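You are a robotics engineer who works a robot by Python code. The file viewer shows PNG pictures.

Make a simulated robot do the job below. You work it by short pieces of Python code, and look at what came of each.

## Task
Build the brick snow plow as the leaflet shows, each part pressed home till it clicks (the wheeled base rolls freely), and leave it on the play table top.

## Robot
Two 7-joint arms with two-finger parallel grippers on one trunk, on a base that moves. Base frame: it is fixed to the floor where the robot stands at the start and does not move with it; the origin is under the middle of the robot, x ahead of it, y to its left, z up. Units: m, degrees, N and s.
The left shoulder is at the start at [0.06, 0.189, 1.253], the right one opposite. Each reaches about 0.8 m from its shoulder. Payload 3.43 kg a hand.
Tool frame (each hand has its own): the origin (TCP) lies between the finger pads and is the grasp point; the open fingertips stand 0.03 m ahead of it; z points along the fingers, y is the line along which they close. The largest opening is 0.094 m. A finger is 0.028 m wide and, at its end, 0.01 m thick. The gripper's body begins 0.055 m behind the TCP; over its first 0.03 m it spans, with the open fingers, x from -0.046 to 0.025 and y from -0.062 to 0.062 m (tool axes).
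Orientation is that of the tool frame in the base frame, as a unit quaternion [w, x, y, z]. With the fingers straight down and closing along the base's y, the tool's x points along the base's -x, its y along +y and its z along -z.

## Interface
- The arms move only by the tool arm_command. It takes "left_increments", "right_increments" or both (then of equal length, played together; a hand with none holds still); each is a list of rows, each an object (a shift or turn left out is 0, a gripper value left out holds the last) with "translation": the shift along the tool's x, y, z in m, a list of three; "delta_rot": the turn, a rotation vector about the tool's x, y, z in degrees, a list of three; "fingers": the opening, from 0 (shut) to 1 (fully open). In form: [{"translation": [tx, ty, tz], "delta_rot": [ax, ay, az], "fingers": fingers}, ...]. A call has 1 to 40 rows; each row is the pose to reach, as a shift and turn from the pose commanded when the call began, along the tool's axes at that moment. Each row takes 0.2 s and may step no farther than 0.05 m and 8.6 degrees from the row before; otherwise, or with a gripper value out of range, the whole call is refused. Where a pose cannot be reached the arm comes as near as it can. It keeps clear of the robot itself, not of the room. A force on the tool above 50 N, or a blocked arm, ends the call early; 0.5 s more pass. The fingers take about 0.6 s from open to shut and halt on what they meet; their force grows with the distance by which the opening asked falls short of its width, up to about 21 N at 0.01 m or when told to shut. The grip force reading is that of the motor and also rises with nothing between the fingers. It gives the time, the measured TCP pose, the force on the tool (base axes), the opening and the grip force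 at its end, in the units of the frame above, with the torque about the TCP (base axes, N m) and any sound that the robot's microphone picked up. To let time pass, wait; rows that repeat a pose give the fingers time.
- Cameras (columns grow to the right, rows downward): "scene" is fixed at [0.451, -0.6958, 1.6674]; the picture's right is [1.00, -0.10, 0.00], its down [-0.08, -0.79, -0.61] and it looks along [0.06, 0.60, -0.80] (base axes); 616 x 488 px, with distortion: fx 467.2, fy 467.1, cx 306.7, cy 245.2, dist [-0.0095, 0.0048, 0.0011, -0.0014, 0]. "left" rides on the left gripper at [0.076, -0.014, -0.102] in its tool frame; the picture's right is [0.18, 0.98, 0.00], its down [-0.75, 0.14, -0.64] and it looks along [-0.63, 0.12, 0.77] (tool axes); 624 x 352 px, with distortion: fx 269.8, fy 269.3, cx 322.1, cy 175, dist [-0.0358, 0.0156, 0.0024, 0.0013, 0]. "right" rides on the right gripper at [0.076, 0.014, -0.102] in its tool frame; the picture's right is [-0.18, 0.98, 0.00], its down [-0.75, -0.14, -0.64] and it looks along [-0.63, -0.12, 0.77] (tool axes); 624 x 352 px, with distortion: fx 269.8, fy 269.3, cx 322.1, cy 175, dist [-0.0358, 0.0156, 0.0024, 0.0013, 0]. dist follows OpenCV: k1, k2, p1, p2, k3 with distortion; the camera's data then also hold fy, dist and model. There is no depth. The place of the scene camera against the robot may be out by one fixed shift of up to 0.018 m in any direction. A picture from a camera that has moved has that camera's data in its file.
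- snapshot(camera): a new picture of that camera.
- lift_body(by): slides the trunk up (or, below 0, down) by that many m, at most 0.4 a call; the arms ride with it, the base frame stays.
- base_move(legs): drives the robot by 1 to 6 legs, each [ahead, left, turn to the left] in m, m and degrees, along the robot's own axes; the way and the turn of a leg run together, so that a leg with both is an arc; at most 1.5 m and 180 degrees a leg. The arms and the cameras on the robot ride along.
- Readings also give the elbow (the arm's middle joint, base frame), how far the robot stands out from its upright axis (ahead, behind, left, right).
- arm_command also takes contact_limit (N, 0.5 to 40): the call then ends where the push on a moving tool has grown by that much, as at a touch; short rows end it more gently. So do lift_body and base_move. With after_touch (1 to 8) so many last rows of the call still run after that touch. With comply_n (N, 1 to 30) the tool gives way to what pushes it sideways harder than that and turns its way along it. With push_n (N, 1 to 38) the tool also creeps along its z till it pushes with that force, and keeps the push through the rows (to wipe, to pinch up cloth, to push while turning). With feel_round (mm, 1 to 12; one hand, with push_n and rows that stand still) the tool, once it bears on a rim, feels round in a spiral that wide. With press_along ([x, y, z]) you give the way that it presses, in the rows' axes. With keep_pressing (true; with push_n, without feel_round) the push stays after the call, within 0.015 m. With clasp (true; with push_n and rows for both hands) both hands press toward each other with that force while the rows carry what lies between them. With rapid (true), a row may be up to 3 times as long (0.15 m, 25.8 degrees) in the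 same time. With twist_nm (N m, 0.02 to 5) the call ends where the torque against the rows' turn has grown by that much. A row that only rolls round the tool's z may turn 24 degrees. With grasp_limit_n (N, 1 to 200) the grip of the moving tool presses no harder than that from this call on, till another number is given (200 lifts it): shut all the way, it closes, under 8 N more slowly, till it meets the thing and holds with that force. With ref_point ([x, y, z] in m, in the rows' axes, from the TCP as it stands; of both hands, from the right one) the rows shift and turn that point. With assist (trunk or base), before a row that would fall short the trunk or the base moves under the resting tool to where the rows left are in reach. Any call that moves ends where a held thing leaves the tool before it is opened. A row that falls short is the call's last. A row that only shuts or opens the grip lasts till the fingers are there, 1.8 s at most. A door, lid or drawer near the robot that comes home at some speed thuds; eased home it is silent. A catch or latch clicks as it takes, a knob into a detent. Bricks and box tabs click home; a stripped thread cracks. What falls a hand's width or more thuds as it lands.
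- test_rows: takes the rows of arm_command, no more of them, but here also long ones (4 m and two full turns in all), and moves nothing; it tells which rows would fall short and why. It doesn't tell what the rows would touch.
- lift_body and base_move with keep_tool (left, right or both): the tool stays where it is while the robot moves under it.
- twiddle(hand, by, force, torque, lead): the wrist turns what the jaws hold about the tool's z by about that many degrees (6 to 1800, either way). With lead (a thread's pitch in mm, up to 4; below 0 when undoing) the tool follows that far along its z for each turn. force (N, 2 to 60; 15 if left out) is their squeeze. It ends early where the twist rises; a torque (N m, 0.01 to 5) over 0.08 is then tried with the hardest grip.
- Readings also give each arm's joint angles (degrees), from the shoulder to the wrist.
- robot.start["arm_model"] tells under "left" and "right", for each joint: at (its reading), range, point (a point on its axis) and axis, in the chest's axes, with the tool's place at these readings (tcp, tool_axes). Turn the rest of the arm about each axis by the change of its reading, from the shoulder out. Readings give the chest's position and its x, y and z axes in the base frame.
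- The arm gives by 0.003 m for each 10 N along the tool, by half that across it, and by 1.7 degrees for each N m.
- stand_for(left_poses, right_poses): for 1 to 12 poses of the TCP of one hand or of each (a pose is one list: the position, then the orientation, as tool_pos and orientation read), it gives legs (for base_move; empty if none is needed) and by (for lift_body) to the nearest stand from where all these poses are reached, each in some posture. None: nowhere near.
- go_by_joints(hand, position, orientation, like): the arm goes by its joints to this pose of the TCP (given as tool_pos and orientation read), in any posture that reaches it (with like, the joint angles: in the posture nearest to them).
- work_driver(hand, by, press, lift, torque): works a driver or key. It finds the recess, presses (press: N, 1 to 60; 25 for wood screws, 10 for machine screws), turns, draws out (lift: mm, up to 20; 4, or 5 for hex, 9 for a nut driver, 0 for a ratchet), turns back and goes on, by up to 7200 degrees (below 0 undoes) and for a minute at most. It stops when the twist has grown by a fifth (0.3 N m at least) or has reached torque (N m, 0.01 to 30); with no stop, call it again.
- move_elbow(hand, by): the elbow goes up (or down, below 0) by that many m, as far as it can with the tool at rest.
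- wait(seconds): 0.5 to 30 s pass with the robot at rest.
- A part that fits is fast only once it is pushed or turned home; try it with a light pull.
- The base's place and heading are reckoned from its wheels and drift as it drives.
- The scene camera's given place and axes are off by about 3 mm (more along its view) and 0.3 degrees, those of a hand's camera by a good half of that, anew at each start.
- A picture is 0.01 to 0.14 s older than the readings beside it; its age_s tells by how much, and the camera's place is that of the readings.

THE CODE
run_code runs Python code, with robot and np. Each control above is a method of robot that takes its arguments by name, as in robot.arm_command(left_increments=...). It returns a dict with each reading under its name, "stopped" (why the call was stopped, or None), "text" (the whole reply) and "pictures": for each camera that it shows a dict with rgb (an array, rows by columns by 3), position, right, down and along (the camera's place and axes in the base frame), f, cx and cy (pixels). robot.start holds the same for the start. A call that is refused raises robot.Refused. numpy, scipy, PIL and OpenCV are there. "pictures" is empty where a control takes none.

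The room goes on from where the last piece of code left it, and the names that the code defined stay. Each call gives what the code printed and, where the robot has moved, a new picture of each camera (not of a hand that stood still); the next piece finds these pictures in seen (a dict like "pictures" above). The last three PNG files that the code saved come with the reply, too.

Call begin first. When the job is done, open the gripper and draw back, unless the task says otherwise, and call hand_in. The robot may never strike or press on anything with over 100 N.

Request:
begin()

```text
The code runs in /workdir/runs/start0.
clock: 0.0
left_tool_pos: [0.4003, 0.1084, 1.0724]
left_orientation: [-0.001, 0.001, 1.0, 0.0]
left_contact_force: [-0.2, 0.8, -0.1]
left_wrist_torque: [0.05, -0.01, -0.02]
left_gripper_width: 0.0943
left_grasp_force: 0.1
left_joint angles: [-13.4, 19.3, 23.0, 108.5, 0.0, 29.2, 13.5]
left_elbow: [0.2431, 0.1462, 1.4946]
right_tool_pos: [0.3225, -0.2584, 0.995]
right_orientation: [-0.001, 0.0, 1.0, 0.0]
right_contact_force: [0.0, 0.0, 0.0]
right_wrist_torque: [0.02, -0.01, 0.02]
right_gripper_width: 0.0938
right_grasp_force: 0.0
right_joint angles: [14.8, 22.7, 30.6, 121.1, 0.0, 5.7, -14.8]
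right_elbow: [0.263, -0.2409, 1.4668]
trunk travel left (down, up): [-0.825, 0.165]
robot x, y, heading: [0.0025, -0.0015, -0.1]
stands out: [0.449, 0.23, 0.267, 0.32]
chest position: [0.002, 0.0006, 1.2528]
chest axes: [[1.0, 0.0, -0.0014], [0.0, 1.0, 0.0005], [0.0014, -0.0005, 1.0]]
at 0 s; pictures: scene, right, left
```

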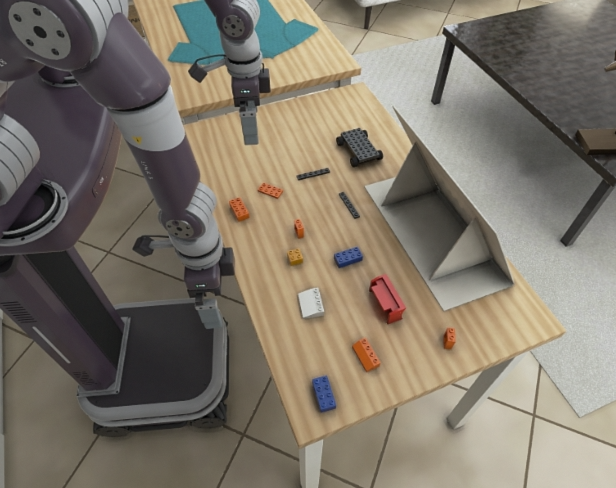

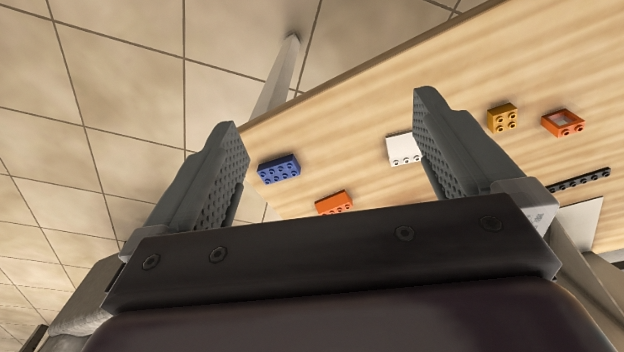

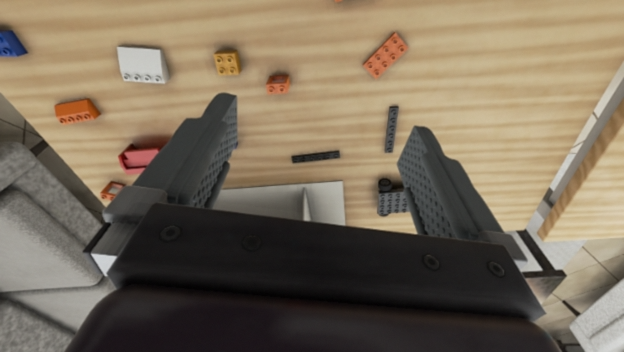

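```python
import numpy as np, cv2, os
from PIL import Image
print(robot.start.keys())
for k,v in robot.start.items():
    if k not in ('pictures','text'): print(k, v)
P=robot.start['pictures']
for c in P:
    print(c,{k:(v if k!='rgb' else v.shape) for k,v in P[c].items()})
def save(img,name,s=1,box=None):
    if box is not None:
        x0,y0,x1,y1=box; img=img[y0:y1,x0:x1]
    if s!=1: img=cv2.resize(img,None,fx=s,fy=s,interpolation=cv2.INTER_CUBIC)
    Image.fromarray(img).save(name)
save(P['scene']['rgb'],'a.png',3,(180,70,600,460))
print(os.getcwd(), os.listdir('.'))
```

```text
dict_keys(['stopped', 'text', 'clock', 'left_tool_pos', 'left_orientation', 'left_contact_force', 'left_wrist_torque', 'left_gripper_width', 'left_grasp_force', 'left_joint angles', 'left_elbow', 'right_tool_pos', 'right_orientation', 'right_contact_force', 'right_wrist_torque', 'right_gripper_width', 'right_grasp_force', 'right_joint angles', 'right_elbow', 'trunk travel left (down, up)', 'robot x, y, heading', 'stands out', 'chest position', 'chest axes', 'pictures', 'arm_model'])
stopped None
clock 0.0
left_tool_pos [0.4003, 0.1084, 1.0724]
left_orientation [-0.001, 0.001, 1.0, 0.0]
left_contact_force [-0.2, 0.8, -0.1]
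left_wrist_torque [0.05, -0.01, -0.02]
left_gripper_width 0.0943
left_grasp_force 0.1
left_joint angles [-13.4, 19.3, 23.0, 108.5, 0.0, 29.2, 13.5]
left_elbow [0.2431, 0.1462, 1.4946]
right_tool_pos [0.3225, -0.2584, 0.995]
right_orientation [-0.001, 0.0, 1.0, 0.0]
right_contact_force [0.0, 0.0, 0.0]
right_wrist_torque [0.02, -0.01, 0.02]
right_gripper_width 0.0938
right_grasp_force 0.0
right_joint angles [14.8, 22.7, 30.6, 121.1, 0.0, 5.7, -14.8]
right_elbow [0.263, -0.2409, 1.4668]
trunk travel left (down, up) [-0.825, 0.165]
robot x, y, heading [0.0025, -0.0015, -0.1]
stands out [0.449, 0.23, 0.267, 0.32]
chest position [0.002, 0.0006, 1.2528]
chest axes [[1.0, 0.0, -0.0014], [0.0, 1.0, 0.0005], [0.0014, -0.0005, 1.0]]
arm_model {'left': {'at': [-13.45, 19.34, 22.95, 108.45, -0.02, 29.23, 13.46], 'range': [[-129.0, 129.0], [-18.0, 155.0], [-26.0, 95.0], [2.0, 147.0], [-164.0, 164.0], [-115.0, 55.0], [-172.0, 172.0]], 'point': [[0.0583, 0.1894, -0.0996], [0.0582, 0.1894, 0.0004], [0.1091, 0.1773, 0.1503], [0.2379, 0.1465, 0.2446], [0.3085, 0.1296, 0.1861], [0.3961, 0.1086, 0.0258], [0.3963, 0.1086, -0.0442]], 'axis': [[-0.0014, 0.0005, 1.0], [0.2326, 0.9726, -0.0001], [0.2326, 0.9726, -0.0001], [0.2326, 0.9726, -0.0001], [-0.4765, 0.1141, 0.8717], [0.2328, 0.9725, 0.0], [-0.0019, 0.0004, 1.0]], 'slides': [False, False, False, False, False, False, False], 'tcp': [0.3965, 0.1085, -0.1792], 'tool_axes': [[-1.0, 0.0, -0.0019], [0.0, 1.0, -0.0004], [0.0019, -0.0004, -1.0]]}, 'right': {'at': [14.8, 22.69, 30.56, 121.06, 0.02, 5.66, -14.83], 'range': [[-129.0, 129.0], [-18.0, 155.0], [-26.0, 95.0], [2.0, 147.0], [-164.0, 164.0], [-115.0, 55.0], [-172.0, 172.0]], 'point': [[0.0583, -0.1883, -0.0994], [0.0582, -0.1882, 0.0006], [0.1172, -0.2038, 0.1471], [0.2602, -0.2416, 0.2145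], [0.3019, -0.2526, 0.1319], [0.3198, -0.2574, -0.0511], [0.3199, -0.2574, -0.1211]], 'axis': [[0.0014, -0.0005, -1.0], [0.2555, 0.9668, -0.0001], [0.2555, 0.9668, -0.0001], [0.2555, 0.9668, -0.0001], [0.0971, -0.0258, -0.9949], [0.2558, 0.9667, -0.0001], [0.0018, -0.0005, -1.0]], 'slides': [False, False, False, False, False, False, False], 'tcp': [0.3202, -0.2575, -0.2561], 'tool_axes': [[-1.0, -0.0001, -0.0018], [-0.0001, 1.0, -0.0005], [0.0018, -0.0005, -1.0]]}}
scene {'position': array([ 0.451 , -0.6958,  1.6674]), 'right': array([ 0.9955, -0.0952,  0.    ]), 'down': array([-0.0757, -0.7923, -0.6054]), 'along': array([ 0.0576,  0.6027, -0.7959]), 'f': 467.2, 'cx': 306.7, 'cy': 245.2, 'fy': 467.1, 'dist': array([-0.0095,  0.0048,  0.0011, -0.0014,  0.    ]), 'model': 'radial', 'age_s': 0.108, 'rgb': (488, 616, 3)}
right {'position': array([ 0.2475, -0.2438,  1.0969]), 'right': array([ 0.184 ,  0.9829, -0.    ]), 'down': array([ 0.755 , -0.1413,  0.6404]), 'along': array([ 0.6295, -0.1178, -0.768 ]), 'f': 269.8, 'cx': 322.1, 'cy': 175.0, 'fy': 269.3, 'dist': array([-0.0358,  0.0156,  0.0024,  0.0013,  0.    ]), 'model': 'radial', 'age_s': 0.106, 'rgb': (352, 624, 3)}
left {'position': array([0.3241, 0.0948, 1.1747]), 'right': array([-1.845e-01,  9.828e-01,  4.000e-04]), 'down': array([0.7543, 0.1413, 0.6411]), 'along': array([ 0.63  ,  0.1186, -0.7674]), 'f': 269.8, 'cx': 322.1, 'cy': 175.0, 'fy': 269.3, 'dist': array([-0.0358,  0.0156,  0.0024,  0.0013,  0.    ]), 'model': 'radial', 'age_s': 0.104, 'rgb': (352, 624, 3)}
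/workdir/runs/start0 ['now.json', '.link', '.new', 'a.png', '.mark', '.shown', 'printed.txt', 'pics']
at 0 s; pictures: a.png
```

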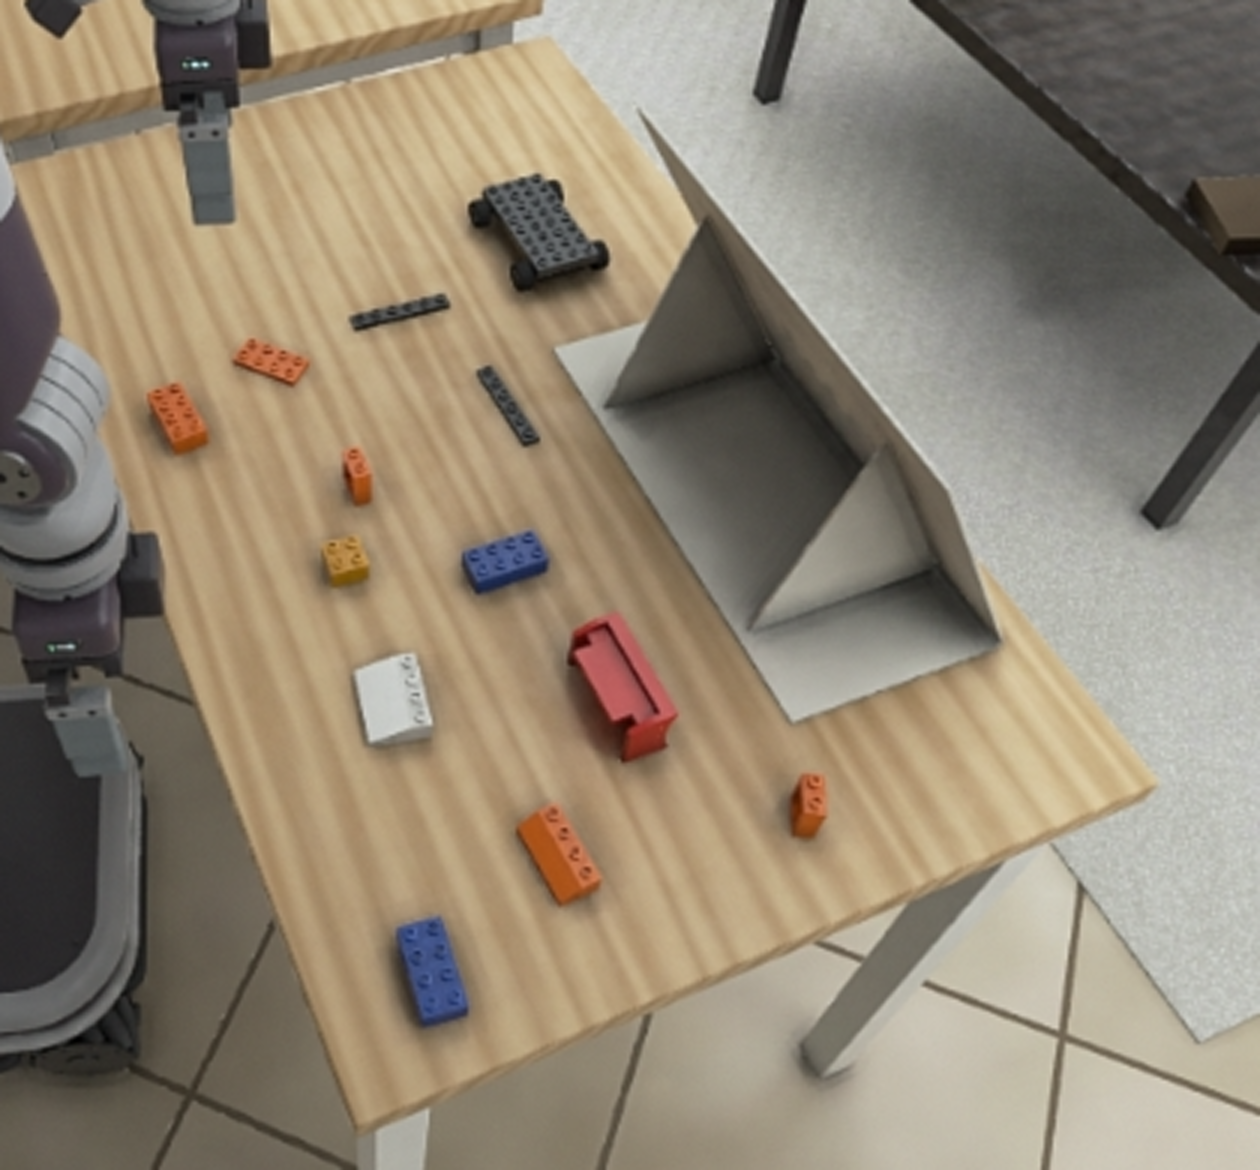

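```python
from scipy.spatial.transform import Rotation as Rot
np.set_printoptions(precision=4,suppress=True,linewidth=160)
def Kof(p): return np.array([[p['f'],0,p['cx']],[0,p['fy'],p['cy']],[0,0,1.]])
def Rof(p):
    M=np.array([p['right'],p['down'],p['along']],float).T
    u,_,vt=np.linalg.svd(M); return u@vt
def ray(p,uv):
    n=cv2.undistortPoints(np.array(uv,float).reshape(-1,1,2),Kof(p),np.array(p['dist'],float)).reshape(-1,2)
    d=np.c_[n,np.ones(len(n))]@Rof(p).T
    d/=np.linalg.norm(d,axis=1)[:,None]
    return d[0] if np.ndim(uv)==1 else d
def proj(p,X):
    X=np.array(X,float); Xc=(X.reshape(-1,3)-p['position'])@Rof(p)
    uv,_=cv2.projectPoints(Xc,np.zeros(3),np.zeros(3),Kof(p),np.array(p['dist'],float))
    uv=uv.reshape(-1,2); return uv[0] if X.ndim==1 else uv
def onz(p,uv,z):
    d=ray(p,uv); o=np.array(p['position'])
    if d.ndim==1: return o+d*(z-o[2])/d[2]
    return o+d*((z-o[2])/d[:,2])[:,None]
def tri(*obs):
    A=np.zeros((3,3));b=np.zeros(3)
    for p,uv in obs:
        d=ray(p,uv);M=np.eye(3)-np.outer(d,d);A+=M;b+=M@p['position']
    X=np.linalg.solve(A,b)
    return X,[np.round(proj(p,X)-np.array(uv),1) for p,uv in obs]
S=P['scene']
print(tri((S,(295,254)),(P['left'],(227,63)),(P['right'],(505,121))))
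print(tri((P['left'],(227,63)),(P['right'],(505,121))))
print(tri((S,(270,190)),(P['left'],(385,55))))
print(tri((S,(349,205)),(P['left'],(316,157))))
def q2R(q): return Rot.from_quat([q[1],q[2],q[3],q[0]]).as_matrix()
def R2q(R):
    q=Rot.from_matrix(R).as_quat(); return [q[3],q[0],q[1],q[2]]
```

```text
(array([ 0.4816, -0.0223,  0.7493]), [array([-2.1, -0.6]), array([1.8, 2.1]), array([-3.9,  1.5])])
(array([ 0.4754, -0.0225,  0.7572]), [array([ 0.1, -0.4]), array([-0.1,  0.4])])
(array([0.4327, 0.2181, 0.7247]), [array([-1.1,  0.6]), array([0.1, 2.4])])
(array([0.6467, 0.1427, 0.7263]), [array([ 0.1, -0.1]), array([-0.1, -0.2])])
at 0 s; pictures: none, as the robot has not moved
```

```python
def sc(x,y): return (180+x/3,70+y/3)
for n,uv in dict(t1=(360,1128),t2=(1155,785),t3=(550,40),t4=(15,165),s1=(556,348),s2=(795,721),s3=(1000,640),gus1=(607,405),gus1b=(775,360),gus2=(750,628),gus2b=(937,567)).items():
    print(n,onz(S,sc(*uv),0.73))
for n,uv in dict(base=(538,225),pl1=(400,310),pl2=(508,405),oplate=(270,360),obrick=(177,412),win1=(357,462),yel=(344,553),blue1=(505,556),white=(393,695),red=(620,680),oslope=(560,850),blue2=(432,968),win2=(810,795)).items():
    print(n,onz(S,sc(*uv),0.745))
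for z in (0.9,0.95,1.0,1.05):
    print(z,onz(S,sc(640,110),z),onz(S,sc(948,490),z))
```

```text
t1 [ 0.4608 -0.4621  0.73  ]
t2 [ 1.0667 -0.2799  0.73  ]
t3 [0.7793 0.6913 0.73  ]
t4 [0.184  0.5226 0.73  ]
s1 [0.7017 0.2053 0.73  ]
s2 [ 0.8155 -0.2019  0.73  ]
s3 [ 0.9979 -0.146   0.73  ]
gus1 [0.7352 0.1304 0.73  ]
gus1b [0.9011 0.1711 0.73  ]
gus2 [ 0.8027 -0.116   0.73  ]
gus2b [ 0.9718 -0.0721  0.73  ]
base [0.709  0.3601 0.745 ]
pl1 [0.5605 0.2537 0.745 ]
pl2 [0.6433 0.1255 0.745 ]
oplate [0.4362 0.2005 0.745 ]
obrick [0.3516 0.145  0.745 ]
win1 [0.5046 0.0727 0.745 ]
yel [ 0.4858 -0.0225  0.745 ]
blue1 [ 0.616  -0.0379  0.745 ]
white [ 0.5122 -0.1587  0.745 ]
red [ 0.6861 -0.1622  0.745 ]
oslope [ 0.6166 -0.2947  0.745 ]
blue2 [ 0.5171 -0.3696  0.745 ]
win2 [ 0.8039 -0.2702  0.745 ]
0.9 [0.7816 0.3267 0.9   ] [ 0.9075 -0.1212  0.9   ]
0.95 [0.7601 0.2601 0.95  ] [ 0.8777 -0.1586  0.95  ]
1.0 [0.7385 0.1935 1.    ] [ 0.848  -0.1961  1.    ]
1.05 [0.717  0.1269 1.05  ] [ 0.8183 -0.2335  1.05  ]
at 0 s; pictures: none, as the robot has not moved
```

```python
import time
for n,uv,z in [('basefrontR',(225,405),0.15),('basefrontL',(225,325),0.15),('wheel',(208,428),0.0),('wheel2',(115,435),0.0),('mastfrontR',(118,390),0.2),('mastfrontL',(129,320),0.2),('darkleg1',(436,103),0),('darkleg2',(566,244),0),('tleg',(455,428),0),('rug',(580,417),0),('whiteleg',(367,28),0)]:
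    print(n,onz(S,uv,z))
save(S['rgb'],'a.png',3,(0,0,330,488))
ST={'r':robot.start}
def upd(r):
    if 'left_tool_pos' in r or 'right_tool_pos' in r:
        d=dict(ST['r']); d.update(r); ST['r']=d
    return r
def pose(h):
    r=ST['r']; return np.array(r[h+'_tool_pos']),q2R(r[h+'_orientation'])
def rows_to(h,pos=None,R=None,fingers=None,step=0.04,astep=7.5,nmin=1):
    p0,R0=pose(h)
    pos=p0 if pos is None else np.array(pos,float); R=R0 if R is None else R
    t=R0.T@(pos-p0); rv=Rot.from_matrix(R0.T@R).as_rotvec(degrees=True)
    n=max(nmin,int(np.ceil(np.linalg.norm(t)/step)),int(np.ceil(np.linalg.norm(rv)/astep)))
    rows=[]
    for i in range(1,n+1):
        d={'translation':[float(x) for x in t*i/n],'delta_rot':[float(x) for x in rv*i/n]}
        if fingers is not None: d['fingers']=float(fingers)
        rows.append(d)
    return rows
def show(r,h):
    p,R=pose(h)
    print(h,'pos',p,'q',r.get(h+'_orientation'),'F',r.get(h+'_contact_force'),'T',r.get(h+'_wrist_torque'),'w',r.get(h+'_gripper_width'),'gf',r.get(h+'_grasp_force'),'stop',r['stopped'])
def Rdown(yaw,tilt=0):
    # fingers down; yaw 0: closing along base y, tool x = -base x (camera looks toward +x). tilt about tool y
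    R=np.array([[-1,0,0],[0,1,0],[0,0,-1.]])
    return Rot.from_euler('z',yaw,degrees=True).as_matrix()@R@Rot.from_euler('y',tilt,degrees=True).as_matrix()
r=robot.snapshot(camera='left'); print(r['text']); print(r.keys())
```

```text
basefrontR [ 0.2359 -0.1688  0.15  ]
basefrontL [0.2329 0.121  0.15  ]
wheel [ 0.157  -0.1908  0.    ]
wheel2 [-0.1594 -0.1839  0.    ]
mastfrontR [-0.0976 -0.1055  0.2   ]
mastfrontL [-0.0962  0.146   0.2   ]
darkleg1 [1.4262 1.5375 0.    ]
darkleg2 [1.7381 0.463  0.    ]
tleg [ 1.0077 -0.2732  0.    ]
rug [ 1.4574 -0.2795  0.    ]
whiteleg [ 1.1729  2.4234 -0.    ]
taken
dict_keys(['stopped', 'text', 'taken', 'pictures'])
at 0 s; pictures: a.png
```

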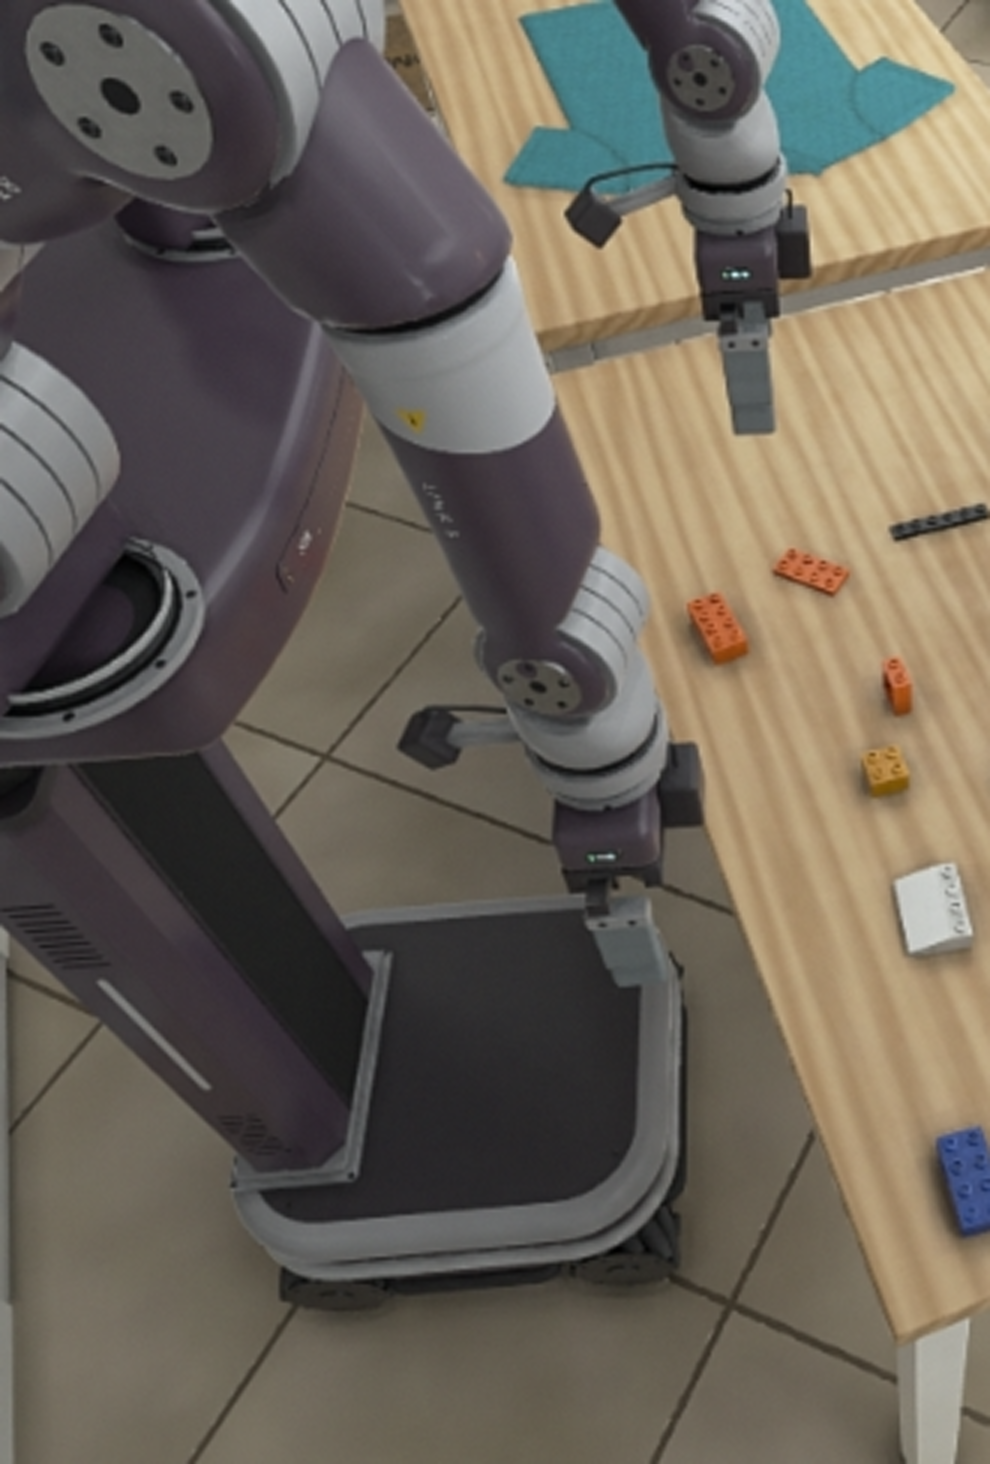

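```python
def mv(h,pos=None,R=None,fingers=None,step=0.04,astep=7.5,nmin=1,hold=0,quiet=False,test=True,**kw):
    rows=rows_to(h,pos,R,fingers,step,astep,nmin)
    rows+= [dict(rows[-1]) for _ in range(hold)]
    r=upd(robot.arm_command(**{h+'_increments':rows},**kw))
    if not quiet: show(r,h)
    return r
r=robot.test_rows(right_increments=rows_to('right',[0.36,-0.24,1.10]))
print(r)
r=mv('right',[0.36,-0.24,1.10])
print(r['text'])
r=upd(robot.base_move(legs=[[0,0,16.2]]))
print(r['text'])
```

```text
{'stopped': None, 'text': 'every row is in reach', 'every row is in reach': '', 'pictures': {}}
right pos [ 0.3578 -0.2401  1.1011] q [-0.001, 0.0, 1.0, 0.0] F [-0.5, 0.3, 0.6] T [-0.01, 0.01, -0.02] w 0.0938 gf 0.1 stop None
clock: 1.9
left_tool_pos: [0.4004, 0.1081, 1.0727]
left_orientation: [-0.001, 0.001, 1.0, 0.001]
left_contact_force: [0.2, 0.0, -0.1]
left_wrist_torque: [-0.04, 0.02, 0.01]
left_gripper_width: 0.0943
left_grasp_force: 0.1
left_joint angles: [-13.5, 19.4, 22.9, 108.4, 0.0, 29.4, 13.5]
left_elbow: [0.2431, 0.1462, 1.4946]
right_tool_pos: [0.3578, -0.2401, 1.1011]
right_orientation: [-0.001, 0.0, 1.0, 0.0]
right_contact_force: [-0.5, 0.3, 0.6]
right_wrist_torque: [-0.01, 0.01, -0.02]
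right_gripper_width: 0.0938
right_grasp_force: 0.1
right_joint angles: [9.9, 11.3, 19.1, 121.0, 0.0, 28.7, -9.9]
right_elbow: [0.1988, -0.2146, 1.5255]
right joints allow a turn about the tool's z of: [180.0, -160.0]
trunk travel left (down, up): [-0.825, 0.165]
robot x, y, heading: [0.0025, -0.0015, -0.1]
stands out: [0.449, 0.23, 0.267, 0.303]
chest position: [0.0019, 0.0007, 1.2528]
chest axes: [[1.0, 0.0, -0.0013], [0.0, 1.0, 0.0004], [0.0013, -0.0004, 1.0]]
clock: 3.1
left_tool_pos: [0.3537, 0.2146, 1.0714]
left_orientation: [-0.001, -0.141, 0.99, -0.001]
left_contact_force: [0.0, 0.5, -0.6]
left_wrist_torque: [-0.01, 0.02, 0.01]
left_gripper_width: 0.0943
left_grasp_force: 0.0
left_joint angles: [-13.5, 19.3, 22.9, 108.4, 0.1, 29.3, 13.4]
left_elbow: [0.1905, 0.2052, 1.4998]
right_tool_pos: [0.4108, -0.1314, 1.102]
right_orientation: [-0.003, -0.141, 0.99, -0.001]
right_contact_force: [0.0, -0.6, 1.1]
right_wrist_torque: [-0.03, 0.01, 0.0]
right_gripper_width: 0.0938
right_grasp_force: 0.1
right_joint angles: [9.8, 11.2, 19.1, 121.0, -0.1, 28.7, -9.8]
right_elbow: [0.2501, -0.1498, 1.529]
trunk travel left (down, up): [-0.825, 0.165]
robot x, y, heading: [-0.0048, -0.0033, 16.0]
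stands out: [0.449, 0.264, 0.268, 0.302]
chest position: [0.0011, 0.0006, 1.252]
chest axes: [[0.9606, 0.278, -0.0014], [-0.278, 0.9606, -0.0003], [0.0013, 0.0007, 1.0]]
at 3 s; pictures: scene, right, left
```

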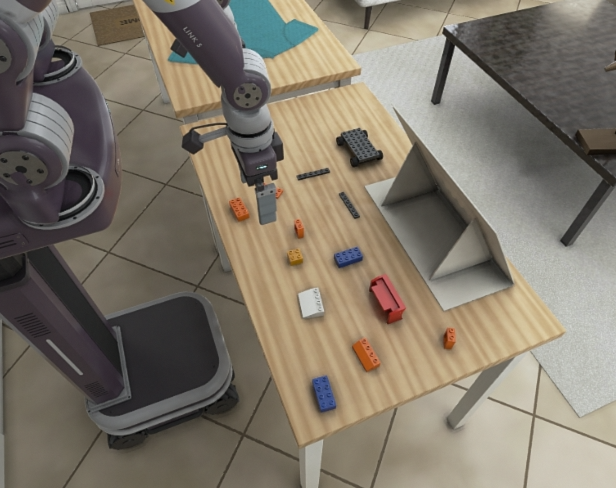

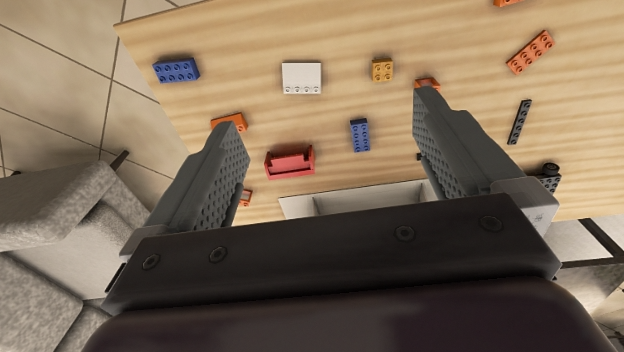

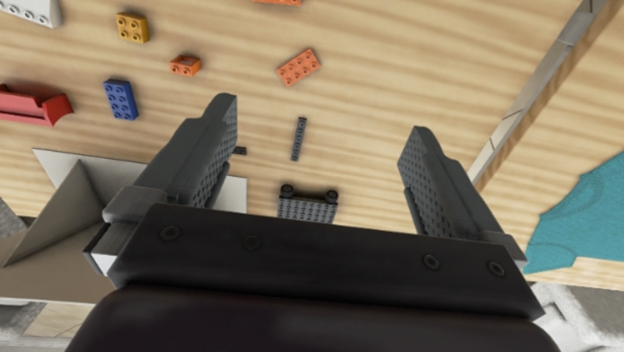

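```python
r=upd(robot.base_move(legs=[[0.30,0,0]]))
print(r['text'])
TH=16.2
U=np.array([np.cos(np.radians(TH)),np.sin(np.radians(TH)),0]);V=np.array([-U[1],U[0],0]);Z=np.array([0,0,1.])
def W(u,v,z): return U*u+V*v+Z*z
def T(p): p=np.array(p); return np.stack([p@U,p@V,p[...,2]],-1)
```

```text
clock: 5.7
left_tool_pos: [0.6388, 0.2977, 1.0715]
left_orientation: [-0.001, -0.14, 0.99, 0.001]
left_contact_force: [0.5, -0.6, 0.6]
left_wrist_torque: [0.02, 0.0, 0.01]
left_gripper_width: 0.0943
left_grasp_force: 0.1
left_joint angles: [-13.5, 19.5, 22.9, 108.3, 0.0, 29.5, 13.5]
left_elbow: [0.475, 0.2896, 1.4969]
right_tool_pos: [0.6956, -0.0485, 1.1012]
right_orientation: [-0.003, -0.14, 0.99, 0.0]
right_contact_force: [0.2, -0.4, 1.0]
right_wrist_torque: [0.0, 0.01, -0.03]
right_gripper_width: 0.0938
right_grasp_force: 0.1
right_joint angles: [9.9, 11.3, 19.1, 120.9, 0.0, 28.7, -9.9]
right_elbow: [0.5321, -0.0687, 1.5282]
trunk travel left (down, up): [-0.825, 0.165]
robot x, y, heading: [0.2835, 0.0827, 16.0]
stands out: [0.451, 0.264, 0.267, 0.303]
chest position: [0.2861, 0.0834, 1.2532]
chest axes: [[0.9609, 0.2767, -0.0026], [-0.2767, 0.9609, 0.0004], [0.0027, 0.0003, 1.0]]
at 6 s; pictures: scene, right, left
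```

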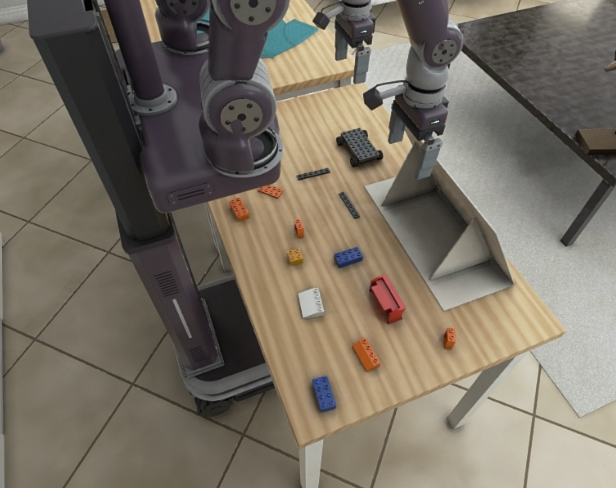

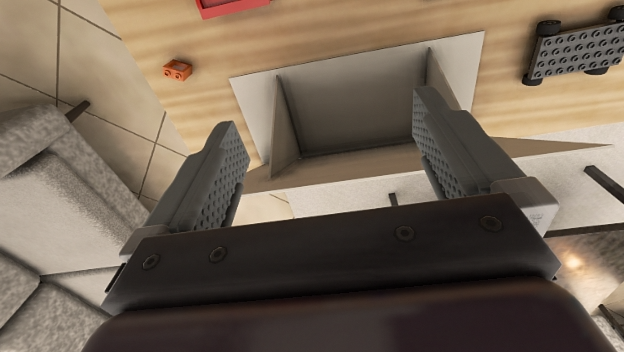

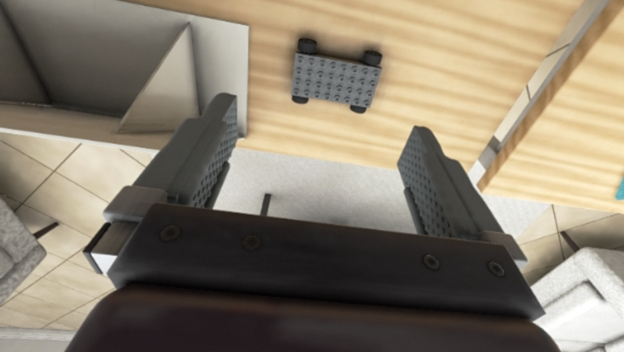

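```python
AM=robot.start['arm_model']
def fk(h,q,pts=False):
    m=AM[h]; Rm=np.eye(3); t=np.zeros(3); out=[]
    for i in range(7):
        a=np.array(m['axis'][i]);a/=np.linalg.norm(a);p=np.array(m['point'][i])
        out.append(Rm@p+t)
        Ri=Rot.from_rotvec(a*np.radians(q[i]-m['at'][i])).as_matrix()
        t=Rm@(p-Ri@p)+t; Rm=Rm@Ri
    p=Rm@np.array(m['tcp'])+t; Rt=Rm@np.array(m['tool_axes']).T
    c=np.array(ST['r']['chest position']);C=np.array(ST['r']['chest axes']).T
    if pts: return np.array([c+C@o for o in out]+[c+C@p])
    return c+C@p,C@Rt
print(fk('right',ST['r']['right_joint angles']),pose('right'))
print(tri((S,sc(640,110)),(seen['right'],(613,144))), T(tri((S,sc(640,110)),(seen['right'],(613,144)))[0]))
def quat(R): return [float(x) for x in R2q(R)]
for u,z,yaw,tilt in [(0.90,1.05,180,0),(0.92,1.0,180,0),(0.92,1.05,180,0),(0.9,1.05,180,-10),(0.9,1.05,180,10),(0.95,1.0,180,20),(0.92,1.0,90,0)]:
    R=Rdown(TH+yaw,tilt); p=W(u,-0.2,z)
    print(u,z,yaw,tilt,T(R[:,2]),robot.stand_for(right_poses=[list(map(float,p))+quat(R)])['text'])
```

```text
(array([ 0.6938, -0.0491,  1.1026]), array([[-0.9609, -0.2766, -0.0014],
       [-0.2766,  0.9609, -0.0003],
       [ 0.0013, -0.    , -1.    ]])) (array([ 0.6956, -0.0485,  1.1012]), array([[-0.9608, -0.2773, -0.0059],
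       [-0.2773,  0.9608, -0.0008],
       [ 0.0059,  0.0008, -1.    ]]))
(array([0.8347, 0.5004, 0.7806]), [array([-0.5, -2.9]), array([-6.4, -1.7])]) [0.9412 0.2477 0.7806]
0.9 1.05 180 0 [ 0.  0. -1.] legs: [[0.075, -0.075, 0.0]]
by: 0.0
0.92 1.0 180 0 [ 0.  0. -1.] legs: [[0.0, 0.0, 30.0]]
by: 0.0
0.92 1.05 180 0 [ 0.  0. -1.] legs: [[0.0, 0.0, 30.0]]
by: 0.0
0.9 1.05 180 -10 [-0.1736  0.     -0.9848] legs: [[0.0, 0.0, 30.0]]
by: 0.1
0.9 1.05 180 10 [ 0.1736 -0.     -0.9848] legs: [[0.075, -0.075, 0.0]]
by: 0.0
0.95 1.0 180 20 [ 0.342  -0.     -0.9397] legs: [[0.075, 0.0, 0.0]]
by: 0.0
0.92 1.0 90 0 [ 0.  0. -1.] legs: [[0.075, 0.0, 0.0]]
by: 0.0
at 6 s; pictures: scene
```

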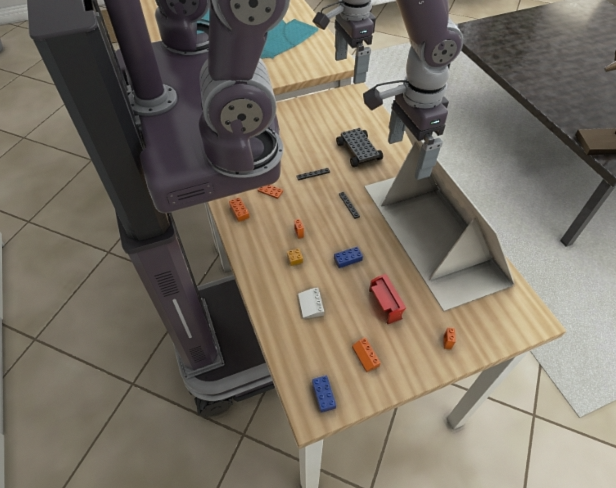

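```python
from scipy.optimize import least_squares
pr=seen['right']; d=T(ray(pr,(613,144))); o=T(pr['position']); print('top corner',o+d*(0.004-o[1])/d[1])
CAMP={'right':np.array([0.076,0.014,-0.102]),'left':np.array([0.076,-0.014,-0.102])}
CAMR={}
for h in ('left','right'):
    p0,R0=np.array(robot.start[h+'_tool_pos']),q2R(robot.start[h+'_orientation'])
    CAMR[h]=R0.T@Rof(P[h]); print(R0.T@(P[h]['position']-p0)); print(CAMR[h])
def campic(h,p,R):
    Rc=R@CAMR[h]; d=dict(P[h]); d.pop('rgb'); d.update(position=p+R@CAMP[h],right=Rc[:,0],down=Rc[:,1],along=Rc[:,2]); return d
NB=np.array([0.866,0,0.5]); UPB=np.array([-0.5,0,0.866]); B0=np.array([0.92,-0.207,0.73])
def boardpt(a,b): return W(*(B0+np.array([0,a,0])+UPB*b))
def dboard(X):
    t=T(X)-B0; a=np.clip(t[...,1],-0.215,0.215); b=np.clip(t@UPB,0,0.30)
    return np.linalg.norm(t-np.outer(a,[0,1,0]).reshape(t.shape)-np.outer(b,UPB).reshape(t.shape),axis=-1)
def armpts(h,q):
    J=fk(h,q,True); p,R=fk(h,q)
    pts=[J[3]+(J[5]-J[3])*s for s in np.linspace(0,1,8)]+[J[5]+(p-J[5])*s for s in np.linspace(0,1,6)]
    return np.array(pts),np.array([p+R@np.array(x) for x in [(0,.055,.03),(0,-.055,.03),CAMP[h],(-.046,.062,-.055),(-.046,-.062,-.055)]])
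def viewq(tgt,dist,q0,h='right'):
    lo,hi=np.array(AM[h]['range']).T
    def res(q):
        p,R=fk(h,q); c=campic(h,p,R); uv=proj(c,tgt)
        v=T(c['position']-tgt)
        a,b=armpts(h,q)
        return np.r_[(uv-[322,105])/100,(v-NB*dist)*8,np.minimum(dboard(a)-0.10,0)*100,np.minimum(dboard(b)-0.05,0)*100,(T(c['right'])[1]-1*np.sign(T(c['right'])[1]))*0.5,(q-q0)*0.0005]
    s=least_squares(res,np.clip(q0,lo+5.1,hi-5.1),bounds=(lo+5,hi-5))
    p,R=fk(h,s.x); c=campic(h,p,R); a,b=armpts(h,s.x)
    print('q',s.x.round(1),'cost %.3f'%s.cost,'cam-tgt',T(c['position']-tgt),'uv',proj(c,tgt),'clear',dboard(a).min().round(3),dboard(b).min().round(3),'tcp',T(p))
    return s.x
for q0 in ([0,80,0,20,158,-105,0],[0,80,0,20,-158,-105,0]):
    for b in (0.07,0.15,0.23):
        viewq(boardpt(0,b),0.22,np.array(q0,float))
```

```text
top corner [0.7525 0.004  1.0035]
[ 0.0764 -0.0138 -0.1021]
[[ 0.1865 -0.7528 -0.6313]
 [ 0.9825  0.1428  0.1199]
 [-0.     -0.6426  0.7662]]
[ 0.0752  0.0146 -0.1017]
[[-0.184  -0.7536 -0.631 ]
 [ 0.9829 -0.1413 -0.1178]
 [-0.0004 -0.6419  0.7668]]
q [ -6.  104.2 -12.3  22.6 159.  -65.1  12.5] cost 0.636 cam-tgt [0.1219 0.0348 0.2133] uv [306.6889 147.5369] clear 0.099 0.07 tcp [ 0.937  -0.1952  0.8991]
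q [ -7.3 100.2 -12.3  20.7 159.  -83.4  14.6] cost 0.334 cam-tgt [0.1497 0.0343 0.184 ] uv [307.7269 138.0441] clear 0.1 0.072 tcp [ 0.9052 -0.1926  0.9547]
q [  -7.9   97.4  -12.3   17.   159.  -101.3   16.9] cost 0.145 cam-tgt [0.1712 0.0288 0.1566] uv [309.8601 127.5484] clear 0.1 0.069 tcp [ 0.8717 -0.1903  1.0129]
q [   9.2  103.9  -12.3   23.2 -159.   -64.6  -36.8] cost 0.671 cam-tgt [ 0.1194 -0.0327  0.2149] uv [339.3057 150.7579] clear 0.099 0.07 tcp [ 0.937  -0.2167  0.8992]
q [  10.8  100.   -12.3   21.  -159.   -83.2  -39.2] cost 0.372 cam-tgt [ 0.1468 -0.0346  0.1866] uv [338.3469 141.8936] clear 0.099 0.076 tcp [ 0.905  -0.2203  0.955 ]
q [  11.8   97.5  -12.3   16.6 -159.  -101.4  -41.8] cost 0.180 cam-tgt [ 0.1682 -0.0313  0.1605] uv [336.3413 131.9859] clear 0.1 0.074 tcp [ 0.8713 -0.2233  1.0136]
at 6 s; pictures: none, as the robot has not moved
```

```python
def dboard(X):
    t=T(X)-B0; a=np.clip(t[...,1],-0.215,0.215); b=np.clip(t@UPB,0,0.33)
    return np.linalg.norm(t-np.outer(a,[0,1,0]).reshape(t.shape)-np.outer(b,UPB).reshape(t.shape),axis=-1)
r=upd(robot.lift_body(by=0.14)); print(r['stopped'],r['chest position'])
r=upd(robot.base_move(legs=[[0.04,0,0]])); print(r['stopped'],r['chest position'])
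q=np.array([-7.9,97.4,-12.3,22,158,-100,16.9])
p,R=fk('right',q); print(T(p))
r=upd(robot.go_by_joints(hand='right',position=list(map(float,p)),orientation=quat(R),like=list(map(float,q))))
print(r['text'])
```

```text
None [0.2854, 0.0825, 1.3919]
None [0.3284, 0.0945, 1.3911]
[ 0.9027 -0.1962  1.1336]
Traceback (most recent call last):
  File "code9", line 9, in <module>
    r=upd(robot.go_by_joints(hand='right',position=list(map(float,p)),orientation=quat(R),like=list(map(float,q))))
          ~~~~~~~~~~~~~~~~~~^^^^^^^^^^^^^^^^^^^^^^^^^^^^^^^^^^^^^^^^^^^^^^^^^^^^^^^^^^^^^^^^^^^^^^^^^^^^^^^^^^^^^^
Refused: it found no way there; nothing moved
at 9 s; pictures: scene, right, left
```

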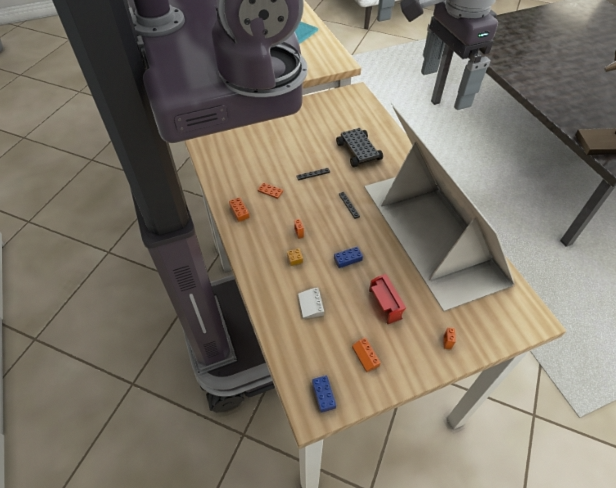

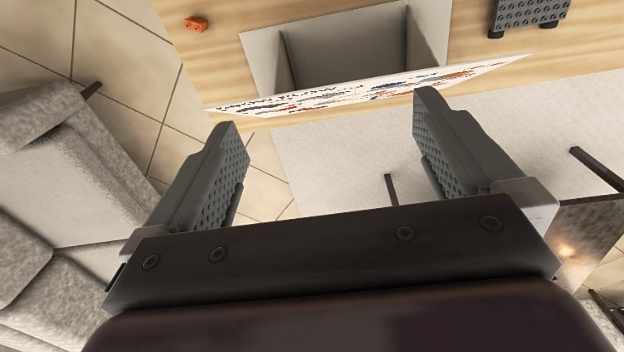

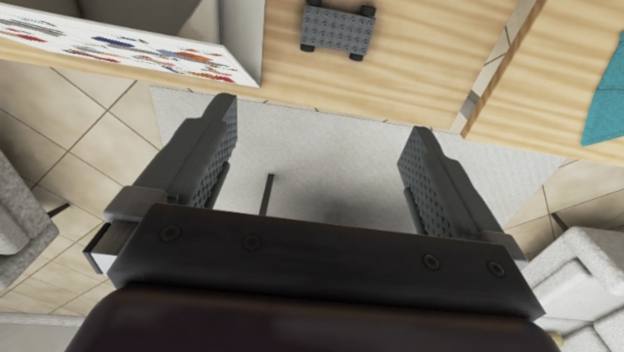

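```python
def goq(h,q,quiet=False):
    p,R=fk(h,q)
    r=upd(robot.go_by_joints(hand=h,position=list(map(float,p)),orientation=quat(R),like=list(map(float,q))))
    if not quiet: print('goq',T(pose(h)[0]),r[h+'_joint angles'],r['stopped'],r['chest position'])
    return r
print(ST['r']['right_joint angles'])
way=[[5,30,10,90,0,10,0],[0,50,0,60,0,5,0],[0,50,0,60,80,-10,0],[0,55,0,55,150,-25,10],[-4,75,-8,35,156,-60,15],[-7.9,92,-12.3,24,158,-95,16.9]]
for q in way: print(T(fk('right',q)[0]))
for q in way:
    goq('right',q)
```

```text
[9.8, 11.2, 19.0, 121.0, 0.0, 28.8, -9.9]
[ 0.9665 -0.2396  1.3223]
[ 1.1171 -0.1901  1.4204]
[ 1.1231 -0.2252  1.4437]
[ 1.0943 -0.2334  1.3491]
[ 1.054  -0.2166  1.2584]
[ 0.9343 -0.1928  1.1684]
goq [ 0.9655 -0.2396  1.3209] [5.0, 29.1, 12.6, 87.6, -0.4, 11.1, 0.5] None [0.3241, 0.0941, 1.3926]
goq [ 1.1111 -0.19    1.4244] [0.0, 47.6, 3.8, 58.5, 0.1, 5.2, -0.1] None [0.3242, 0.0942, 1.3926]
goq [ 1.1198 -0.225   1.4463] [0.0, 54.5, -10.4, 66.4, 77.6, -10.0, 2.7] None [0.3246, 0.0943, 1.3926]
goq [ 1.0921 -0.2323  1.3517] [-0.2, 59.5, -10.5, 61.6, 148.7, -24.6, 11.6] None [0.3239, 0.0944, 1.392]
goq [ 1.0515 -0.2149  1.2613] [-4.2, 75.8, -12.3, 40.0, 155.5, -58.6, 15.8] None [0.3238, 0.0944, 1.392]
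goq [ 0.9308 -0.1914  1.1691] [-8.0, 87.0, -10.0, 31.0, 158.2, -90.9, 18.6] None [0.3238, 0.0947, 1.392]
at 19 s; pictures: scene, right
```

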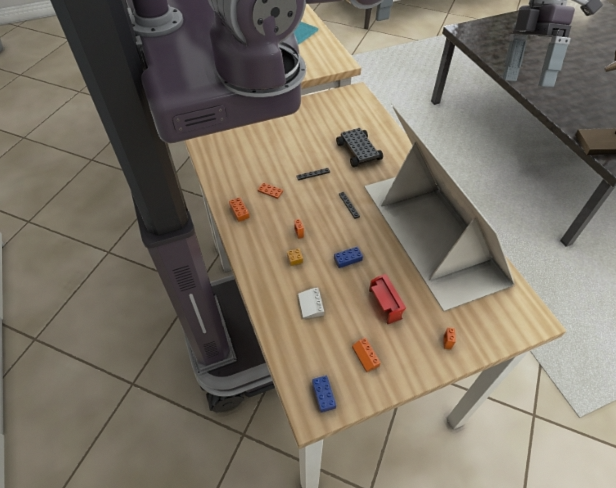

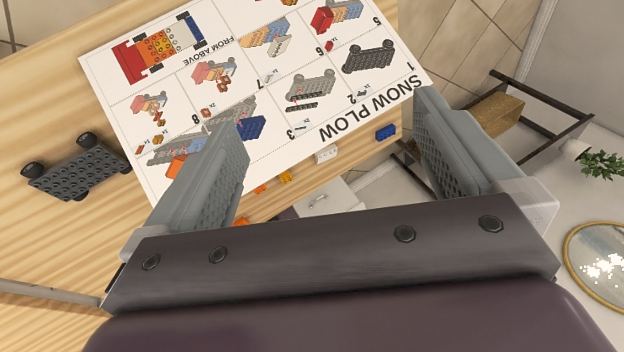

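```python
print(sorted(os.listdir('pics')))
H=[]
def snap(h='right'):
    p=robot.snapshot(camera=h)['pictures'][h]; H.append(p); return p
p=snap()
print(T(p['position']))
print('BR on table',T(onz(p,(78,56),0.732)))
print(tri((S,sc(948,490)),(p,(432,83))), T(tri((S,sc(948,490)),(p,(432,83)))[0]))
save(cv2.rotate(p['rgb'],cv2.ROTATE_180),'a.png',3,(170,130,560,352))
```

```text
['000_left.json', '000_left.png', '000_right.json', '000_right.png', '000_scene.json', '000_scene.png', '001_left.json', '001_left.png', '001_right.json', '001_right.png', '001_scene.json', '001_scene.png', '002_left.json', '002_left.png', '006_left.json', '006_left.png', '006_right.json', '006_right.png', '006_scene.json', '006_scene.png', '008_left.json', '008_left.png', '008_right.json', '008_right.png', '008_scene.json', '008_scene.png', '016_left.json', '016_left.png', '016_right.json', '016_right.png', '016_scene.json', '016_scene.png', '020_left.json', '020_left.png', '020_right.json', '020_right.png', '020_scene.json', '020_scene.png', '027_left.json', '027_left.png', '027_right.json', '027_right.png', '027_scene.json', '027_scene.png']
[ 1.0287 -0.1766  1.251 ]
BR on table [ 0.9089 -0.0001  0.732 ]
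(array([ 0.844 , -0.1968,  1.0029]), [array([-1.5, -0.5]), array([ 1.3, -1.6])]) [ 0.7555 -0.4245  1.0029]
at 19 s; pictures: a.png
```

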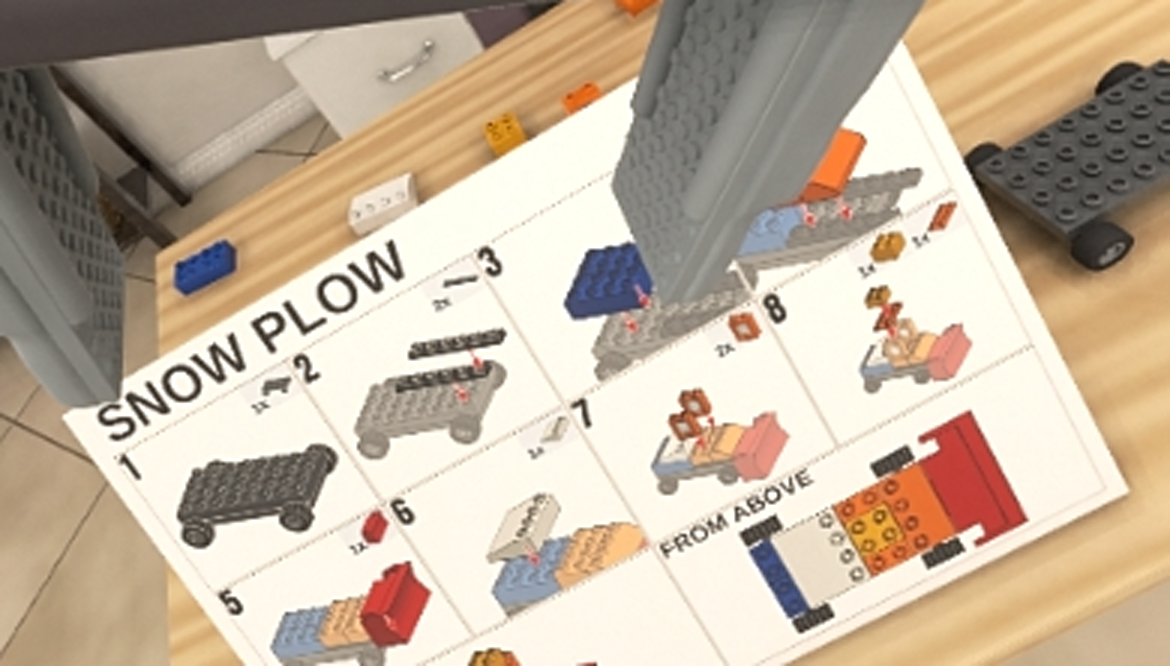

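```python
B0=np.array([0.909,-0.212,0.732]); UPB=np.array([-0.4935,0,0.8698]); NB=np.array([0.8698,0,0.4935])
def dboard(X):
    t=T(X)-B0; a=np.clip(t[...,1],-0.215,0.215); b=np.clip(t@UPB,0,0.315)
    return np.linalg.norm(t-np.outer(a,[0,1,0]).reshape(t.shape)-np.outer(b,UPB).reshape(t.shape),axis=-1)
r=mv('left',W(0.68,0.2,1.21))
r=upd(robot.lift_body(by=-0.14)); print(r['stopped'],r['chest position'],T(pose('right')[0]))
def rect(p,a0=-0.215,a1=0.215,b0=0,b1=0.315,res=0.0003):
    a=np.arange(a0,a1,res); b=np.arange(b1,b0,-res); A,B=np.meshgrid(a,b)
    t=B0+A[...,None]*np.array([0,1,0])+B[...,None]*UPB
    X=t[...,0:1]*U+t[...,1:2]*V+t[...,2:3]*Z
    uv=fproj(p,X).astype(np.float32)
    return cv2.remap(p['rgb'],uv[...,0],uv[...,1],cv2.INTER_LANCZOS4)
def fproj(p,X):
    Xc=(X-p['position'])@Rof(p); x=Xc[...,0]/Xc[...,2]; y=Xc[...,1]/Xc[...,2]
    k1,k2,p1,p2,k3=p['dist']; r2=x*x+y*y; g=1+k1*r2+k2*r2*r2
    xd=x*g+2*p1*x*y+p2*(r2+2*x*x); yd=y*g+p1*(r2+2*y*y)+2*p2*x*y
    return np.stack([xd*p['f']+p['cx'],yd*p['fy']+p['cy']],-1)
p=snap(); save(rect(p),'a.png')
def viewq(tgt,dist,q0,h='right',uv0=(322,120),cl=0.035):
    lo,hi=np.array(AM[h]['range']).T
    def res(q):
        p,R=fk(h,q); c=campic(h,p,R); uv=proj(c,tgt)
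        v=T(c['position']-tgt)
        a,b=armpts(h,q)
        return np.r_[(uv-uv0)/60,(v-NB*dist)*6,(np.linalg.norm(v)-dist)*15,np.minimum(dboard(a[:10])-0.085,0)*100,np.minimum(dboard(b)-cl,0)*100,np.minimum(b[:,2]-0.77,0)*100,(q-q0)*0.001]
    s=least_squares(res,np.clip(q0,lo+5.1,hi-5.1),bounds=(lo+5,hi-5))
    p,R=fk(h,s.x); c=campic(h,p,R); a,b=armpts(h,s.x)
    print('q',s.x.round(1),'cost %.3f'%s.cost,'cam-tgt',T(c['position']-tgt),'uv',proj(c,tgt).round(),'clear',dboard(a[:10]).min().round(3),dboard(b).min().round(3),'tcp',T(p))
    return s.x
q0=np.array(ST['r']['right_joint angles'])
VQ={}
for b in (0.22,0.135,0.05):
    for a in (-0.15,-0.05,0.05,0.15):
        VQ[(a,b)]=viewq(boardpt(a,b),0.18,q0)
```

```text
left pos [0.5965 0.3825 1.2104] q [0.0, -0.14, 0.99, 0.0] F [0.5, 0.7, -0.2] T [0.03, -0.01, 0.0] w 0.0943 gf 0.1 stop None
None [0.3239, 0.0948, 1.2539] [ 0.9282 -0.1907  1.0305]
q [ 11.4  95.7  -5.5  22.9 159.  -99.4  14.9] cost 0.013 cam-tgt [ 0.159  -0.0129  0.099 ] uv [324. 120.] clear 0.177 0.035 tcp [ 0.8454 -0.3529  0.9685]
q [  -1.3  101.1   -7.1   17.2  159.  -108.4   38.2] cost 0.013 cam-tgt [ 0.1569 -0.0091  0.1029] uv [324. 120.] clear 0.156 0.035 tcp [ 0.8467 -0.2482  0.9659]
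q [ -14.8  103.6  -11.    18.6  159.  -110.    53.7] cost 0.028 cam-tgt [0.1483 0.0121 0.1159] uv [323. 123.] clear 0.15 0.035 tcp [ 0.8436 -0.1416  0.9669]
q [ -27.4  105.4  -11.8   12.6  159.  -110.    57.3] cost 0.086 cam-tgt [0.1321 0.0334 0.1322] uv [323. 128.] clear 0.144 0.035 tcp [ 0.8365 -0.0377  0.9715]
q [ 10.1 106.2 -11.7  19.9 159.  -85.6  12.6] cost 0.045 cam-tgt [0.1395 0.0043 0.128 ] uv [324. 123.] clear 0.134 0.035 tcp [ 0.8785 -0.3494  0.9024]
q [ -1.8 107.3 -11.6  19.4 159.  -90.6  29.1] cost 0.045 cam-tgt [0.1401 0.0093 0.127 ] uv [323. 123.] clear 0.129 0.035 tcp [ 0.8795 -0.2464  0.9007]
q [-14.2 107.8 -11.7  18.8 159.  -92.1  42.2] cost 0.077 cam-tgt [0.1313 0.0215 0.1357] uv [323. 126.] clear 0.122 0.035 tcp [ 0.8767 -0.1427  0.9016]
q [-25.7 106.4 -11.9  20.1 159.  -88.8  50.4] cost 0.150 cam-tgt [0.114  0.033  0.1499] uv [323. 130.] clear 0.122 0.035 tcp [ 0.8708 -0.0411  0.905 ]
q [  10.7  111.4  -12.2   25.8  159.   -64.7 -107.1] cost 0.720 cam-tgt [0.0111 0.1167 0.1171] uv [333. 119.] clear 0.085 0.033 tcp [ 0.8867 -0.3489  0.818 ]
q [ -1.2 111.2 -11.9  22.2 159.  -69.8  24.1] cost 0.140 cam-tgt [0.1131 0.0182 0.1539] uv [323. 127.] clear 0.096 0.035 tcp [ 0.911  -0.2469  0.835 ]
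q [-12.4 110.3 -11.9  24.  159.  -69.8  35.4] cost 0.173 cam-tgt [0.106  0.0228 0.1588] uv [323. 129.] clear 0.094 0.035 tcp [ 0.909  -0.1461  0.8357]
q [-22.8 108.5 -12.   26.8 159.  -65.6  42.4] cost 0.255 cam-tgt [0.0918 0.0256 0.1698] uv [321. 133.] clear 0.093 0.035 tcp [ 0.9048 -0.0475  0.8396]
at 23 s; pictures: scene, right, left, a.png
```

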